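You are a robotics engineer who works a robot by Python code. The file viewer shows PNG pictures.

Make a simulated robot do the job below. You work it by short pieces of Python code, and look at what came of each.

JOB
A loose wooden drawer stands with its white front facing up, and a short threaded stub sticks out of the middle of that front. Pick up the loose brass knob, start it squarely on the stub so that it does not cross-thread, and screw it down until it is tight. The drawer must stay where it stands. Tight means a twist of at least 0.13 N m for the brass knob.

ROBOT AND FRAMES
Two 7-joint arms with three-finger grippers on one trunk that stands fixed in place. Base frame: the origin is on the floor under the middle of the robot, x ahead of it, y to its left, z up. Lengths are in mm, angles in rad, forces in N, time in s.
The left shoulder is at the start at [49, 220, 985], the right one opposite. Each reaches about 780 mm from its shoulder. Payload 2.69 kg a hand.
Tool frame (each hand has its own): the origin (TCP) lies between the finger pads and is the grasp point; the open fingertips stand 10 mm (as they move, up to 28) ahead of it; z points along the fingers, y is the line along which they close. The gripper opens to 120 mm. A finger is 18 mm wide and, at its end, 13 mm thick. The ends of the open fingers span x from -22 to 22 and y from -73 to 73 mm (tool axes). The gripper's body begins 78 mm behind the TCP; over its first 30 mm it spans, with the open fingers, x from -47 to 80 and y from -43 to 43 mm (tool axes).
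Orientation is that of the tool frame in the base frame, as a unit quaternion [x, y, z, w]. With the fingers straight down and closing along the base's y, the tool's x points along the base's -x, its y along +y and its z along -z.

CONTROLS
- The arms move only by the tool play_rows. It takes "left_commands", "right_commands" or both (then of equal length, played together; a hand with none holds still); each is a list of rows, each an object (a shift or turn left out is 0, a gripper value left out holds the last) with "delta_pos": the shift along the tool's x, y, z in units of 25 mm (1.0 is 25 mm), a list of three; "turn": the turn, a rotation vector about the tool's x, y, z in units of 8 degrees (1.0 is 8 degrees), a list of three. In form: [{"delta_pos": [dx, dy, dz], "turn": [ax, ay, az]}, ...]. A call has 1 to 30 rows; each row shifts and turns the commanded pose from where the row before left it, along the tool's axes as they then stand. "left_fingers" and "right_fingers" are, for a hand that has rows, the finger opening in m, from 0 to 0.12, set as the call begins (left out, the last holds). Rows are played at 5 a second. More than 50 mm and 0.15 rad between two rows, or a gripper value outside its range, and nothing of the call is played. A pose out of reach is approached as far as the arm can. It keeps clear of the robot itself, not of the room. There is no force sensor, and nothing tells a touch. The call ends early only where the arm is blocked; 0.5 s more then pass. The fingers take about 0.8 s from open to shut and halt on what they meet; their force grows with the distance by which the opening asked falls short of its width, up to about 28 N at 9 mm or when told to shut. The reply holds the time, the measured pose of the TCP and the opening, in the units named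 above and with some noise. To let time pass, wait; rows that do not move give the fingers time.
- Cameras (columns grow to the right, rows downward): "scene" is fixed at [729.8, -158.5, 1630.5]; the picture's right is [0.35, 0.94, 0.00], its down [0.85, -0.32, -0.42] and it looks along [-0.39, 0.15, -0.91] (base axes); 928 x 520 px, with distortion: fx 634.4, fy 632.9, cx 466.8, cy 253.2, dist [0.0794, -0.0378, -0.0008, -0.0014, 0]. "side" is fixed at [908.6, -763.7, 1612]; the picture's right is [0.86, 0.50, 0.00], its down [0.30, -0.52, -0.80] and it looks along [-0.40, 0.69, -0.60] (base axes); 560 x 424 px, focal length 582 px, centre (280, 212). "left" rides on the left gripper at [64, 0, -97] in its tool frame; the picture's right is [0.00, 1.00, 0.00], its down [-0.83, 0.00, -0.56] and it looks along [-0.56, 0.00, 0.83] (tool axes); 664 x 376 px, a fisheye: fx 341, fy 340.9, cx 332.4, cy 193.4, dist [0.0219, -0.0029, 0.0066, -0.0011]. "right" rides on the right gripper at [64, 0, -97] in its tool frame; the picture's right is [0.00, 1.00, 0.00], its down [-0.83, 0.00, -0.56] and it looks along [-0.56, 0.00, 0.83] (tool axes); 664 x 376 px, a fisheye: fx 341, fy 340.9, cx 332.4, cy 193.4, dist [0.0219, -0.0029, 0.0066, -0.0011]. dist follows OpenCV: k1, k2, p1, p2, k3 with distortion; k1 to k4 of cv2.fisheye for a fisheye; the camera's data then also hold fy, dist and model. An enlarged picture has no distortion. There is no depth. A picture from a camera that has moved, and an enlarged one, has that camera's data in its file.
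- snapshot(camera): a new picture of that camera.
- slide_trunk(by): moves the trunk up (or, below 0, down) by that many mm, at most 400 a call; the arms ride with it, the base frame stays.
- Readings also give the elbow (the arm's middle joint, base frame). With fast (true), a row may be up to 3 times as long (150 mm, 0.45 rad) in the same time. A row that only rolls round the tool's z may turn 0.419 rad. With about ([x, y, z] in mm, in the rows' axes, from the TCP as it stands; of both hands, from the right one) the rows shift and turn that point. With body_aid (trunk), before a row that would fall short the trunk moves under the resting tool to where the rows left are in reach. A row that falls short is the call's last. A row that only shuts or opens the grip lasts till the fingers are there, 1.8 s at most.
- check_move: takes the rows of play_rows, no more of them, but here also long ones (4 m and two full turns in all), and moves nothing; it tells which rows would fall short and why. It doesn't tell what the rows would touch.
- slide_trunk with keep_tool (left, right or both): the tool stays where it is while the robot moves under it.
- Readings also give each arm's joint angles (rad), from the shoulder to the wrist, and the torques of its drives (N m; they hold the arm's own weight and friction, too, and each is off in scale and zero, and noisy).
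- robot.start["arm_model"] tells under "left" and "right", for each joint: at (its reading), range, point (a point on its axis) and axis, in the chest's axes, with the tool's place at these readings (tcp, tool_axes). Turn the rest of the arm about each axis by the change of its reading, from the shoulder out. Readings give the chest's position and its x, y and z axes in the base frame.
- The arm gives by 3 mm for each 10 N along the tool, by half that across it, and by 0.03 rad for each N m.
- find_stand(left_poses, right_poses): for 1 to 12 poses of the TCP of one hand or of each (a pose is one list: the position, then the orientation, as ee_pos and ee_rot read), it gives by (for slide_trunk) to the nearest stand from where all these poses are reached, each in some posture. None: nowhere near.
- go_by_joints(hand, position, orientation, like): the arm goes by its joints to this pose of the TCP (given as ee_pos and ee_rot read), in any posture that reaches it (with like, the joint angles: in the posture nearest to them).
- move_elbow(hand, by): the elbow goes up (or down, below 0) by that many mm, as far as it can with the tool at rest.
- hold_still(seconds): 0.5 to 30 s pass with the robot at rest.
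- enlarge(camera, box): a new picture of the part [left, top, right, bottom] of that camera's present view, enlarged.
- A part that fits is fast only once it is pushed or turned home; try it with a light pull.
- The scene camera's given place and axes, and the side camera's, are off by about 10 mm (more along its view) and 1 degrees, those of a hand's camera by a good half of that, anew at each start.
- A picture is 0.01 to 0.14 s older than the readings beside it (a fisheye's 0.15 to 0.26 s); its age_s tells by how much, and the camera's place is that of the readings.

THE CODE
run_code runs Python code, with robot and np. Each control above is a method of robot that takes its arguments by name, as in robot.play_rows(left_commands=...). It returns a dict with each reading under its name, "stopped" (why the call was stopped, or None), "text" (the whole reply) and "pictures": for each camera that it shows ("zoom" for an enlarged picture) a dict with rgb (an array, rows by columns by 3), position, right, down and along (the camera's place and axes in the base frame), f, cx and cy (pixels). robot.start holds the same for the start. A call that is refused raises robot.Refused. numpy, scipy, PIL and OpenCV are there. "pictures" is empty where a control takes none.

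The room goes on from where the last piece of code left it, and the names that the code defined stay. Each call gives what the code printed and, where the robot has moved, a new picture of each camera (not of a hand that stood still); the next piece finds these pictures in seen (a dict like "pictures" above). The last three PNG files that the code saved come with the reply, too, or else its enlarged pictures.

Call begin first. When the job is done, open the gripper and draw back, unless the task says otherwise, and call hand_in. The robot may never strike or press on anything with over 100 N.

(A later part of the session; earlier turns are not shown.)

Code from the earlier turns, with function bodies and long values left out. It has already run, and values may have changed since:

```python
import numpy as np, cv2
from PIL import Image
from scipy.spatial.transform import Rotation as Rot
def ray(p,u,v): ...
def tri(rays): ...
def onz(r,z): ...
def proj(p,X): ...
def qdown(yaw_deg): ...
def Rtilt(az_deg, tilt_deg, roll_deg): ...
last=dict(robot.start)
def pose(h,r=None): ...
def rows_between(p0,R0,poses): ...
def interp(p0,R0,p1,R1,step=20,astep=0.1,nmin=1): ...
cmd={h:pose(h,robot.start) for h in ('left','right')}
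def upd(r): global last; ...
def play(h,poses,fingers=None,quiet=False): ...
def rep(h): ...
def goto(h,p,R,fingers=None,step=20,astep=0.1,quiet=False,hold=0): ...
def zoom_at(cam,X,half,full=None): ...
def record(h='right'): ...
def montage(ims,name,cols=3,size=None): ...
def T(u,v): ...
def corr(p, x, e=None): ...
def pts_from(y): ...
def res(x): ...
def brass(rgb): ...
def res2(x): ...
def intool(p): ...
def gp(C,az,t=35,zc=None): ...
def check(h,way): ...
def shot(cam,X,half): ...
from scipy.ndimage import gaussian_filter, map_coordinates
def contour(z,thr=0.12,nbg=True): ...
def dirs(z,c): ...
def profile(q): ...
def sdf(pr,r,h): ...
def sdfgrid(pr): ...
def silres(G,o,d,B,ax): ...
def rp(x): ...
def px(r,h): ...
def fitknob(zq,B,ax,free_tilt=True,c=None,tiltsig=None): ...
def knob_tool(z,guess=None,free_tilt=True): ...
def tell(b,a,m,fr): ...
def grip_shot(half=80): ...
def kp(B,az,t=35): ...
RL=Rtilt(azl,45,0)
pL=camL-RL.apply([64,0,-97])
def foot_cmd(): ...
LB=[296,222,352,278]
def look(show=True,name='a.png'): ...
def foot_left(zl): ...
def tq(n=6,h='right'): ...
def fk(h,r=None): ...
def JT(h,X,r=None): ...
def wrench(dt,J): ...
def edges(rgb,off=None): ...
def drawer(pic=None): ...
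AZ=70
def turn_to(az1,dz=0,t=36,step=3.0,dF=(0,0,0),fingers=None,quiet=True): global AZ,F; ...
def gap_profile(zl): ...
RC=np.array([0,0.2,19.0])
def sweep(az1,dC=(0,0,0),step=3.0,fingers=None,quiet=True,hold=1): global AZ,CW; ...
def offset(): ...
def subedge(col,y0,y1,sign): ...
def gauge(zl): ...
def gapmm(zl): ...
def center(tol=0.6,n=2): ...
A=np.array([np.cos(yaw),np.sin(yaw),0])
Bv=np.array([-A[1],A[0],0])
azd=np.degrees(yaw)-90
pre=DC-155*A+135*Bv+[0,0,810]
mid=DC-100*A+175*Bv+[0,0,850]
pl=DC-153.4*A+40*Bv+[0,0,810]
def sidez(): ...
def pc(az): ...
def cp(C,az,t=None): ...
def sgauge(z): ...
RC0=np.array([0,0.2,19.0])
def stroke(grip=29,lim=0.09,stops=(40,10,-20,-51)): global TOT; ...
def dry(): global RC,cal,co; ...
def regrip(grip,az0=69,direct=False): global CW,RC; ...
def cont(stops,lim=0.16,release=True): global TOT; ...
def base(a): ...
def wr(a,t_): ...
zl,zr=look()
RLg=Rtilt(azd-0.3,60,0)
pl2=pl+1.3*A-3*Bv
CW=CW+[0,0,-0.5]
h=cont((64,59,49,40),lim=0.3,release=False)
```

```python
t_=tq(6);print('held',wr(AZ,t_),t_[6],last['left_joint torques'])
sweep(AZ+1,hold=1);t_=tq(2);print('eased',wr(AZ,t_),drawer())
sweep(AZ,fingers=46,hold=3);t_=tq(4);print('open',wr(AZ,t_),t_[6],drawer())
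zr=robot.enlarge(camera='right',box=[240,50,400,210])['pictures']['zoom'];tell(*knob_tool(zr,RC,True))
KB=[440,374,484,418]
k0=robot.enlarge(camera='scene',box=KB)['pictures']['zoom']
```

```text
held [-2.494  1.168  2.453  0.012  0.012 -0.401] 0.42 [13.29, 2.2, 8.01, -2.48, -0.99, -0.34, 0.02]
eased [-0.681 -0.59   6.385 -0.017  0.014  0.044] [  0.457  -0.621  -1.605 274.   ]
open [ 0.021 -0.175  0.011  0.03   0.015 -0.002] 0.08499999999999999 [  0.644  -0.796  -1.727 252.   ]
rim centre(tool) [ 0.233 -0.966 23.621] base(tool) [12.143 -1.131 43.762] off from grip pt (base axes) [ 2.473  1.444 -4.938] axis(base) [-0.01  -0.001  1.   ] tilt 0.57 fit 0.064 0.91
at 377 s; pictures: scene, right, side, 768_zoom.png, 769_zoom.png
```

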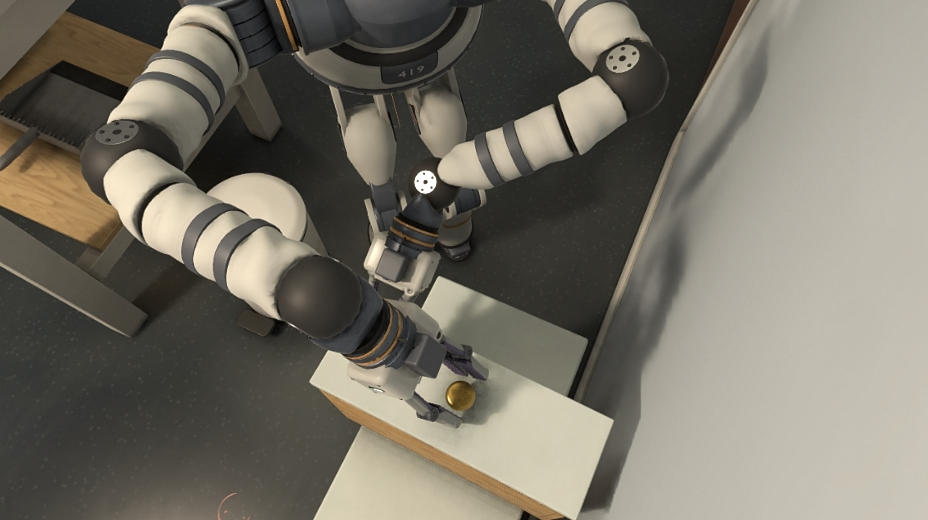

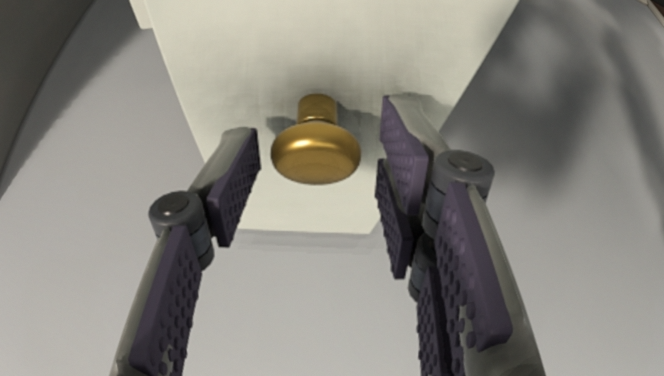

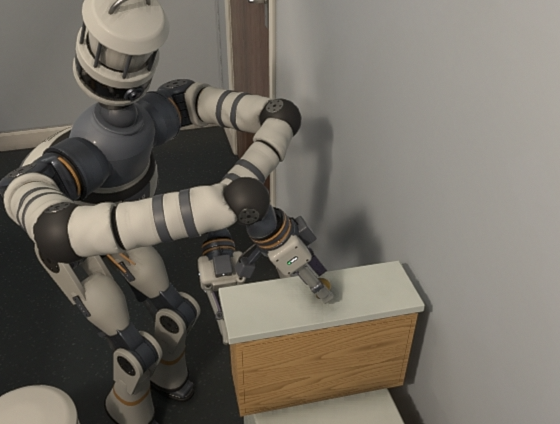

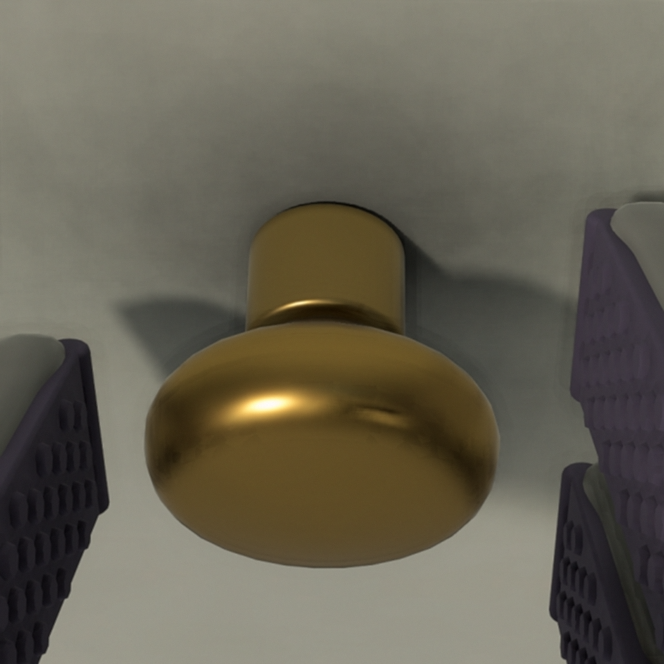

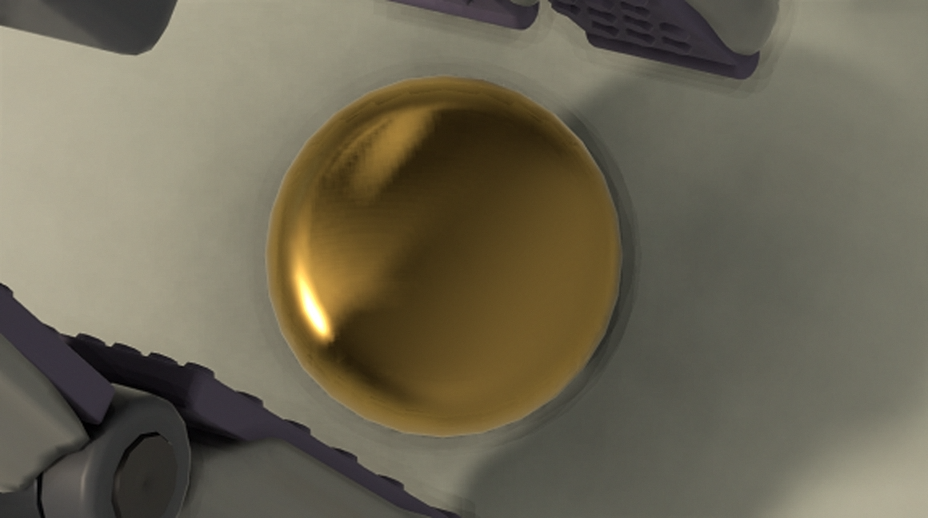

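```python
def facets(z,N=None):
    im=gaussian_filter(z['rgb'].astype(float),(0.8,0.8,0));b=(im[...,0]-im[...,2])/(im.sum(2)+30)
    c=contour(z,nbg=False);(cu,cv_),axs,an=cv2.fitEllipse(c.astype(np.float32));r0=np.mean(axs)/2
    th=np.linspace(0,2*np.pi,1440,endpoint=False);rr=np.arange(r0-12,r0+12,.25)
    pr=map_coordinates(b,[cv_+np.outer(np.sin(th),rr),cu+np.outer(np.cos(th),rr)],order=1)
    d=np.maximum(-np.gradient(pr,axis=1),0)**3;rad=(d*rr).sum(1)/d.sum(1)
    Fq=np.fft.rfft(rad-rad.mean())/720
    N=N or 16+int(np.argmax(abs(Fq[16:60])))
    return N,round(abs(Fq[N]),3),round(-np.degrees(np.angle(Fq[N]))/N,2)
f0=facets(k0);print(f0,drawer())
RC=RC0.copy()
sweep(AZ+3);o=offset();print(o);sweep(AZ-3,dC=0.8*o);print(offset())
sweep(AZ,fingers=29,hold=3);sweep(AZ,fingers=22,hold=3)
RC=RC0+cmd['right'][1].inv().apply(0.6*np.clip(offset(),-2.5,2.5))
t_=tq(2);print('gripped',wr(AZ,t_))
for i in range(6):
    sweep(AZ-1.5,step=1);t_=tq(2);w=wr(AZ,t_);print(AZ,w,t_[6],drawer())
    if w[5]<-0.25: break
sweep(AZ,fingers=46,hold=3)
k1=robot.enlarge(camera='scene',box=KB)['pictures']['zoom'];print(facets(k1,f0[0]),drawer())
montage([k0['rgb'][40:480,220:680],k1['rgb'][40:480,220:680]],'a.png',2)
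```

```text
(28, np.float64(0.364), np.float64(0.14)) [  0.647  -0.798  -1.724 251.   ]
[ 1.207 -0.483 -2.07 ]
[ 0.423  0.253 -0.509]
gripped [ 2.463 -0.688  0.102  0.038  0.02  -0.025]
48.5 [-0.919  0.327 -0.3    0.029  0.011 -0.244] 0.29000000000000004 [  0.679  -1.157  -1.956 259.   ]
47.0 [-1.468 -0.405 -0.439  0.053 -0.    -0.367] 0.4 [  0.679  -1.158  -1.956 261.   ]
(28, np.float64(0.358), np.float64(0.35)) [  0.754  -1.276  -1.902 246.   ]
at 387 s; pictures: scene, right, side, a.png
```

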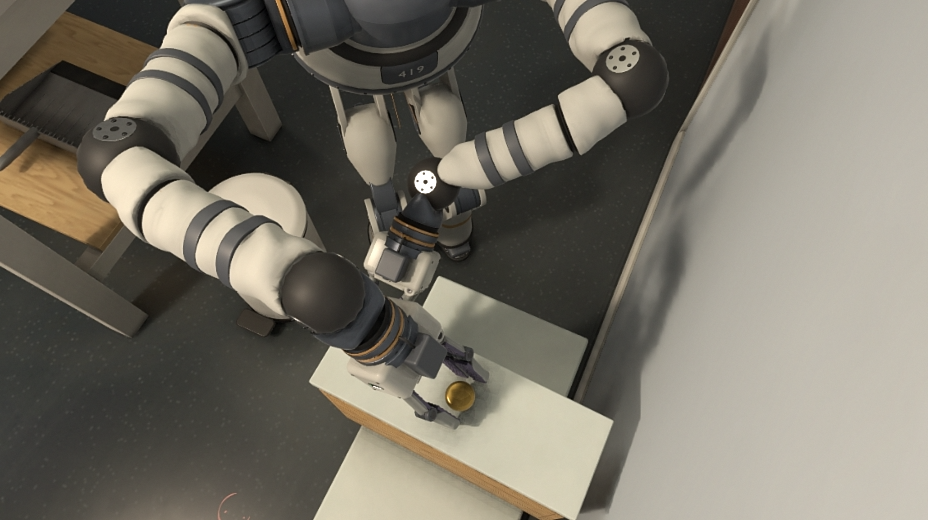

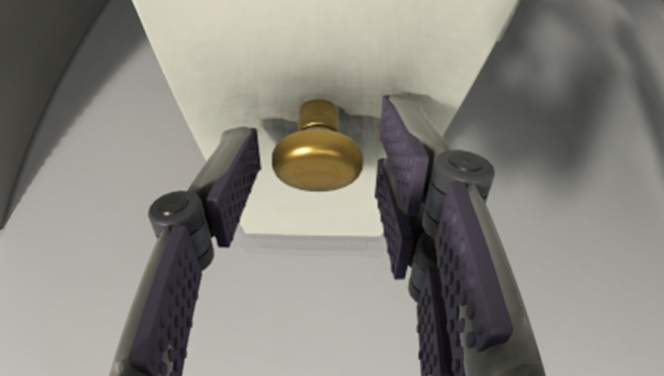

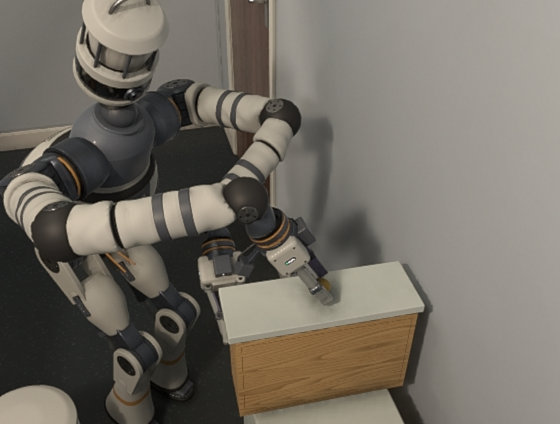

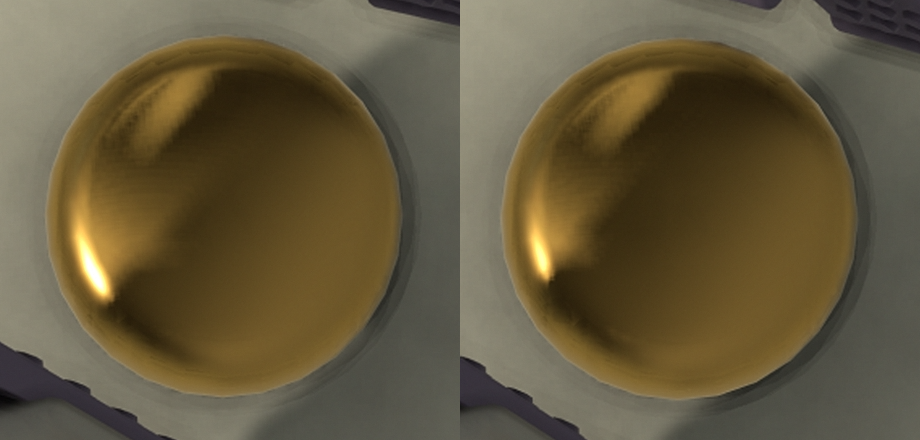

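```python
sweep(AZ,fingers=62,hold=2)
p,R=cmd['right']
r=goto('right',p+[0,0,45],R,step=8)
r=goto('right',np.array([470,-250,1040.]),Rtilt(30,25,0),step=15,astep=0.06)
d=drawer();print(d)
for i in range(2):
    if abs(d[2])<0.4 and np.hypot(*d[:2])<1: break
    p,R=cmd['left'];Cc=np.array([603.5+d[0],-107.5+d[1],p[2]])
    Rz=Rot.from_euler('z',-0.85*d[2],degrees=True)
    r=goto('left',Cc+Rz.apply(p-Cc)-0.85*np.array([d[0],d[1],0]),Rz*R,step=0.7,astep=0.004,hold=2)
    d=drawer();print(d,last['left_joint torques'])
```

```text
right t 389.6 pos [ 594.3 -116.2  980.6] err [0.691 3.34  6.54 ] rot err(deg,base) [ 0.378  0.009 -0.716] open 62.1
right t 392.7 pos [ 468.6 -247.8 1046. ] err [-1.4  2.2  6. ] rot err(deg,base) [ 0.468  0.183 -0.707] open 62.1
[  0.702  -1.2    -1.92  342.   ]
left t 394.7 pos [ 465.6 -186.5  810. ] err [-3.206  2.286  0.   ] rot err(deg,base) [ 0.136 -0.408 -0.36 ] open 9.3
[  1.218  -2.504  -1.299 337.   ] [12.97, 1.57, 7.87, -1.77, -0.73, -0.27, 0.3]
left t 396.6 pos [ 469.1 -188.7  810.3] err [-0.215  0.562  0.3  ] rot err(deg,base) [ 0.156 -0.396 -0.749] open 9.3
[  1.816  -1.736  -0.845 356.   ] [13.92, 1.94, 8.29, -1.69, -0.65, -0.35, 0.46]
at 397 s; pictures: scene, right, left, side
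```

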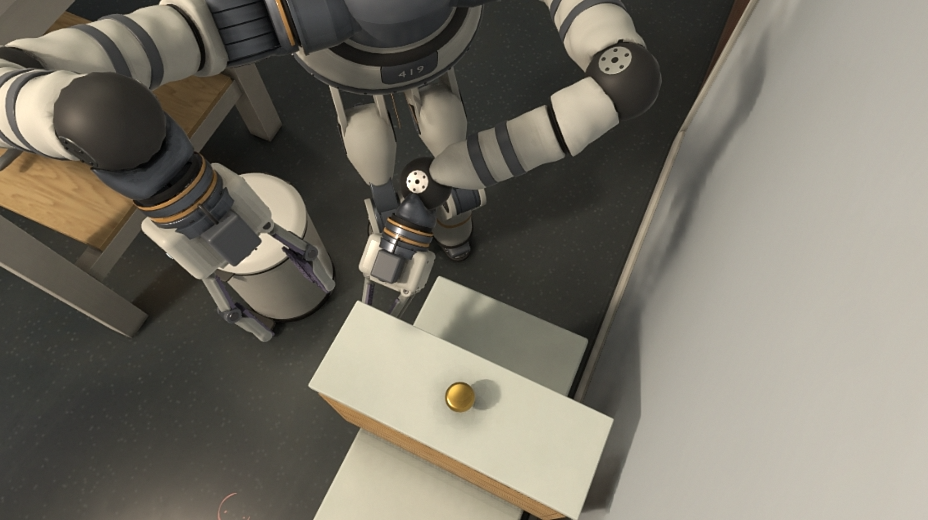

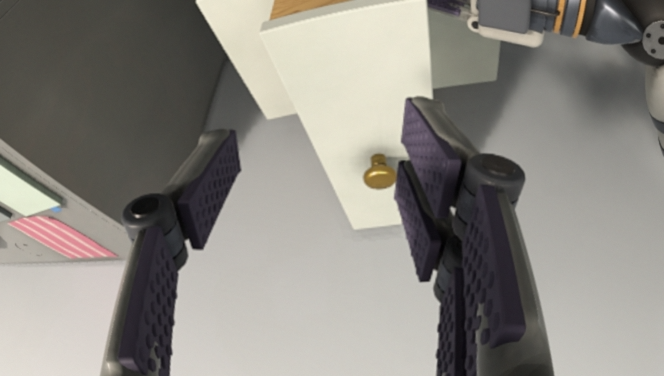

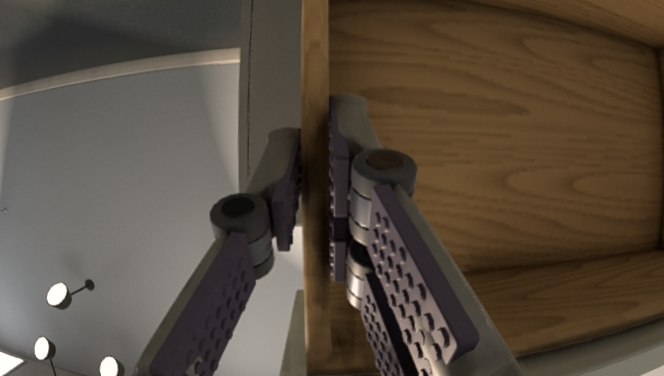

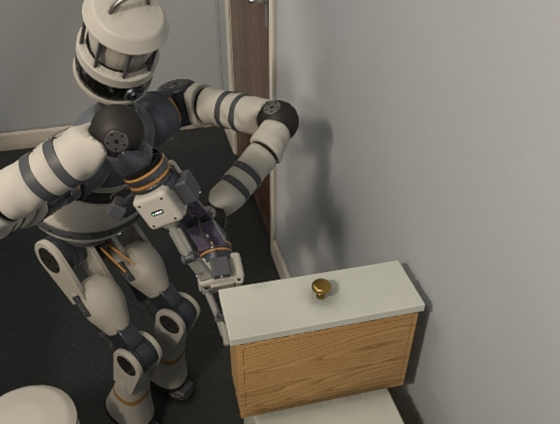

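```python
p,R=cmd['left']
r=goto('left',p+[-1.6,1.6,0],R,step=0.5,hold=2);print(drawer(),last['left_joint torques'])
p,R=cmd['left']
r=goto('left',p,R,hold=3,fingers=8);print(drawer())
r=goto('left',p,R,hold=3,fingers=36);print(drawer())
r=goto('left',p+95*Bv,R,step=8)
r=goto('left',mid,Rtilt(-35,54,0),step=15,astep=0.06)
r=goto('left',pL+[0,0,-14],RL,step=15,astep=0.06,hold=2)
r=goto('left',pL+[0,0,-14],RL,hold=3,fingers=110)
print(drawer())
zl=robot.enlarge(camera='left',box=LB)['pictures']['zoom']
zs=sidez();k2=robot.enlarge(camera='scene',box=KB)['pictures']['zoom'];print(facets(k2,28),sgauge(zs))
montage([zl['rgb'][::-1,::-1],zs['rgb']],'a.png',2)
```

```text
left t 398.0 pos [ 466.3 -187.4  810. ] err [-1.415  0.262  0.   ] rot err(deg,base) [ 0.302 -0.455 -0.788] open 9.3
[  1.197  -1.592  -1.047 354.   ] [13.21, 1.94, 8.37, -1.55, -0.96, -0.21, 0.5]
left t 399.0 pos [ 465.  -188.5  810.4] err [-2.715 -0.838  0.4  ] rot err(deg,base) [-0.04   0.037 -0.07 ] open 9.7
[  0.224  -1.214  -0.914 361.   ]
left t 400.6 pos [ 465.  -188.5  810.3] err [-2.715 -0.838  0.3  ] rot err(deg,base) [-0.04   0.037 -0.07 ] open 35.4
[  0.176  -1.363  -0.875 354.   ]
left t 403.4 pos [ 401.5 -119.6  809.6] err [-0.43  -0.475 -0.4  ] rot err(deg,base) [-0.04   0.037 -0.07 ] open 35.4
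left t 405.1 pos [405.7 -50.3 850.1] err [-3.472 -0.004  0.1  ] rot err(deg,base) [-0.154  0.004 -0.104] open 35.4
left t 406.9 pos [406.5 -36.1 887.3] err [-2.143  2.029 -0.365] rot err(deg,base) [ 0.236  0.059 -0.105] open 35.4
left t 408.7 pos [406.5 -36.1 887.3] err [-2.143  2.029 -0.365] rot err(deg,base) [ 0.149 -0.078 -0.263] open 109.4
[  0.182  -1.37   -0.877 366.   ]
(28, np.float64(0.376), np.float64(-0.73)) [184.623 316.766   0.064]
at 409 s; pictures: scene, left, side, a.png
```

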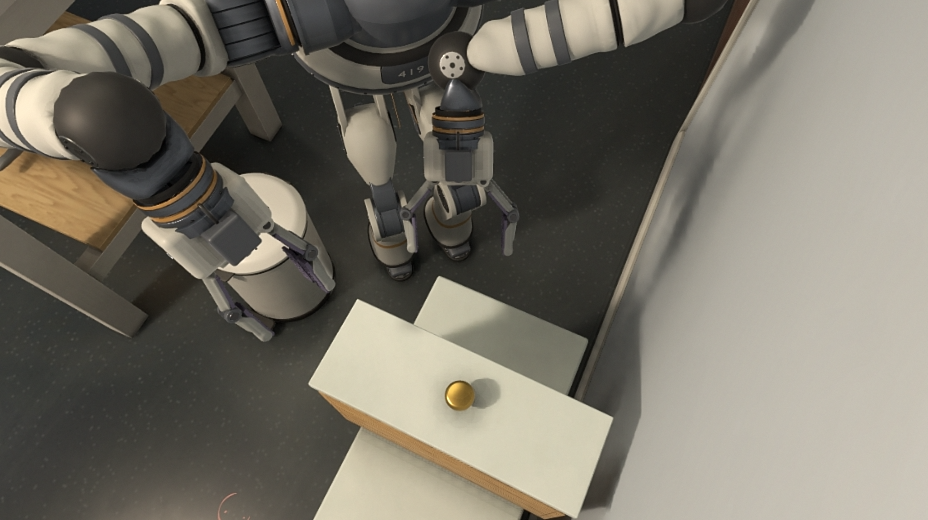

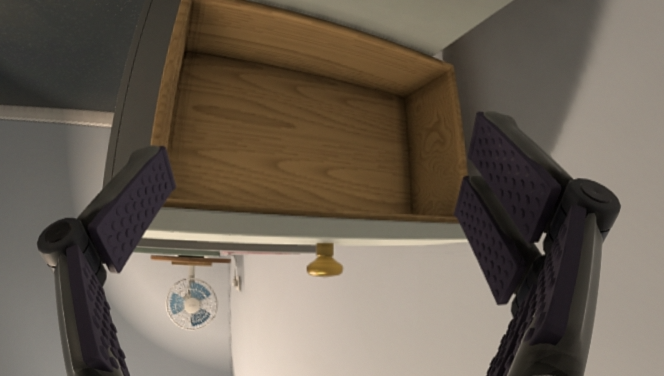

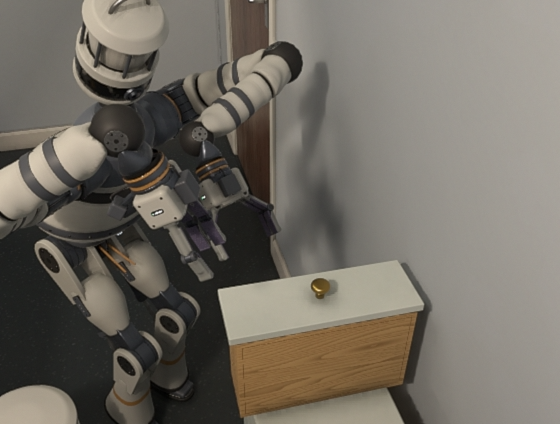

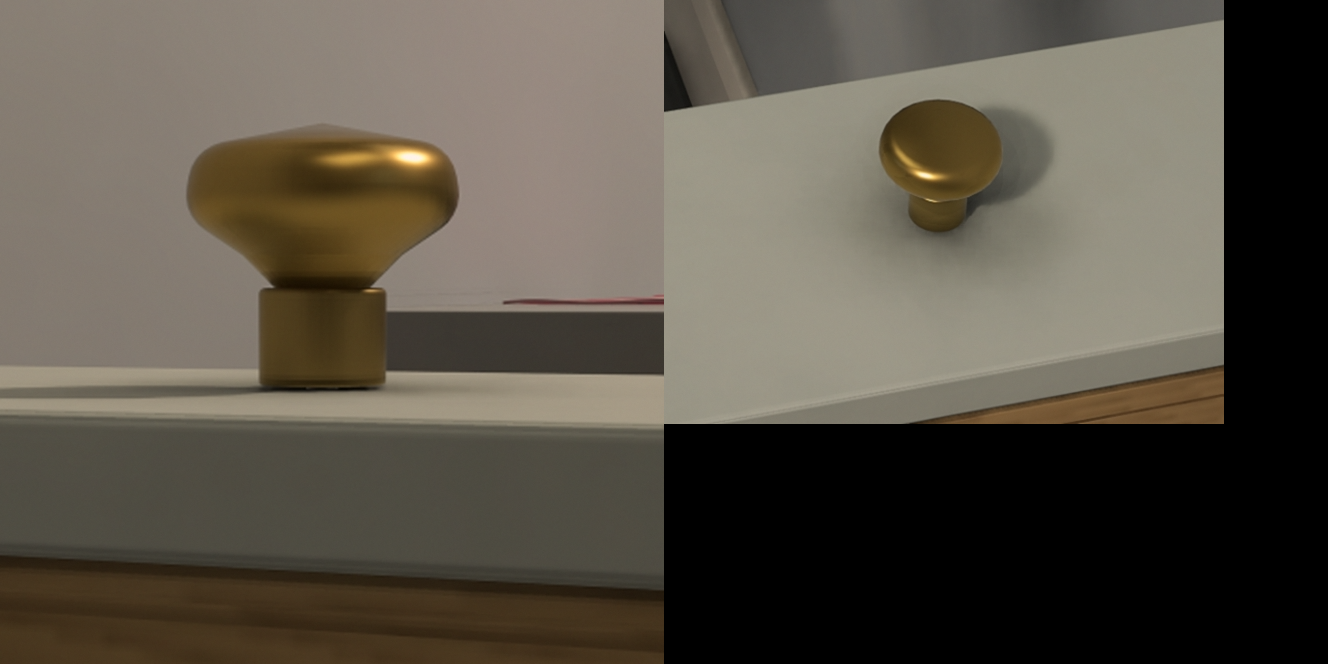

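```python
r=goto('left',np.array([350,60,1040.]),Rtilt(-10,25,0),step=15,astep=0.06,fingers=120)
r=goto('right',np.array([400,-230,1070.]),Rtilt(15,15,0),step=15,astep=0.06,fingers=120)
upd(robot.hold_still(seconds=2))
k3=robot.enlarge(camera='scene',box=KB)['pictures']['zoom'];print(facets(k3,28),drawer())
```

```text
left t 411.9 pos [ 348.5   61.3 1040.8] err [-1.5  1.3  0.8] rot err(deg,base) [-0.084 -0.05  -0.246] open 119.7
right t 413.5 pos [ 404.  -225.6 1077.6] err [4.  4.4 7.6] rot err(deg,base) [ 0.465  0.009 -0.92 ] open 120.0
(28, np.float64(0.375), np.float64(-0.78)) [  0.192  -1.365  -0.874 369.   ]
at 416 s; pictures: scene, right, left, side, 820_zoom.png
```

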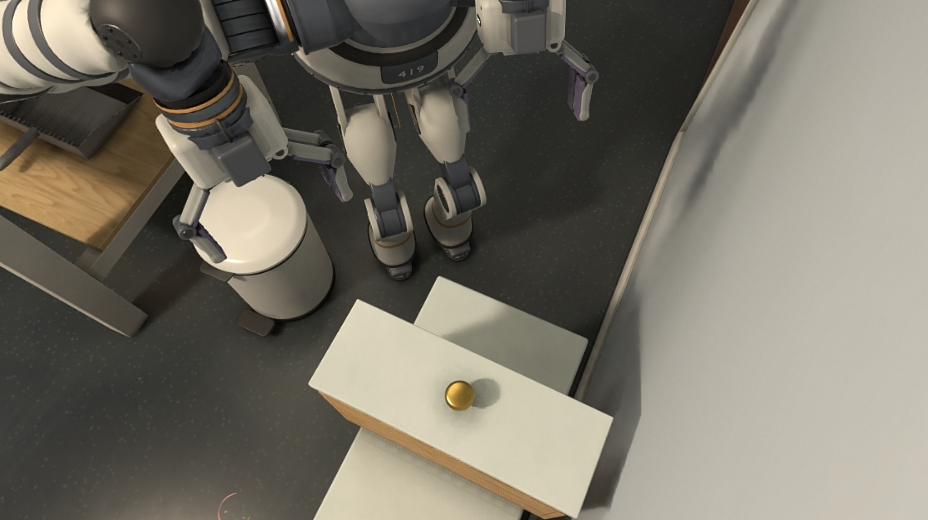

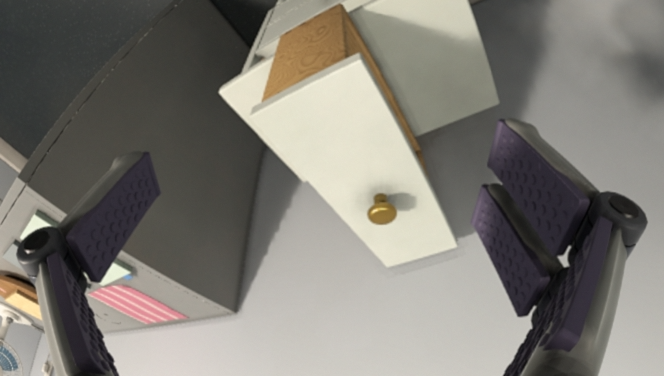

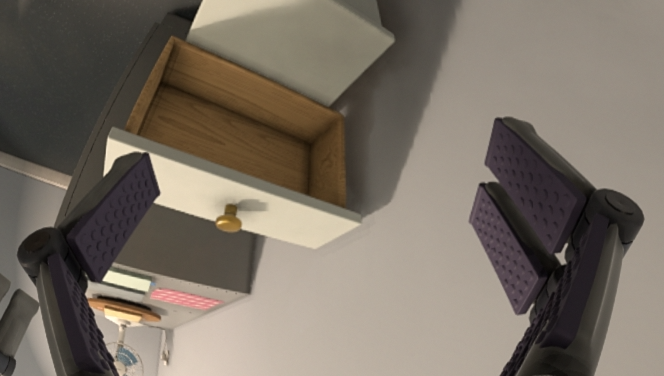

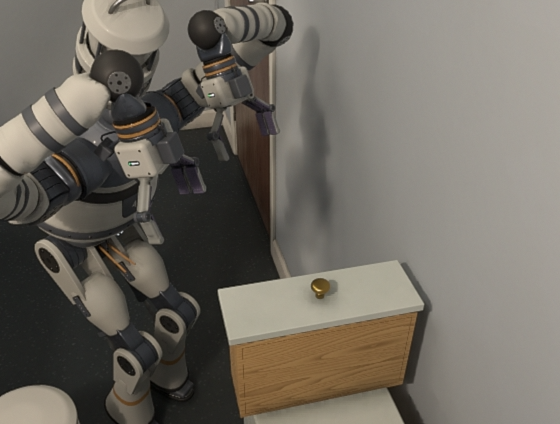

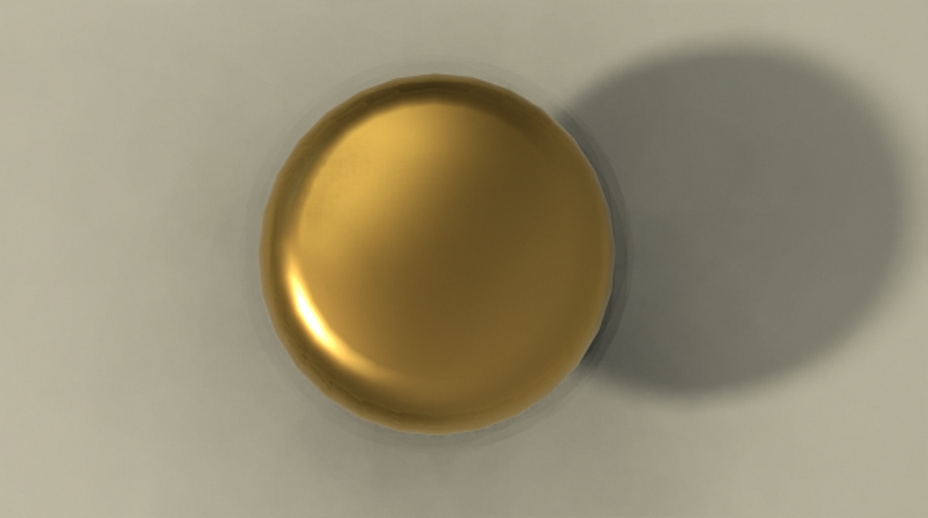

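Request:
hand_in()

```text
Handed in.
```

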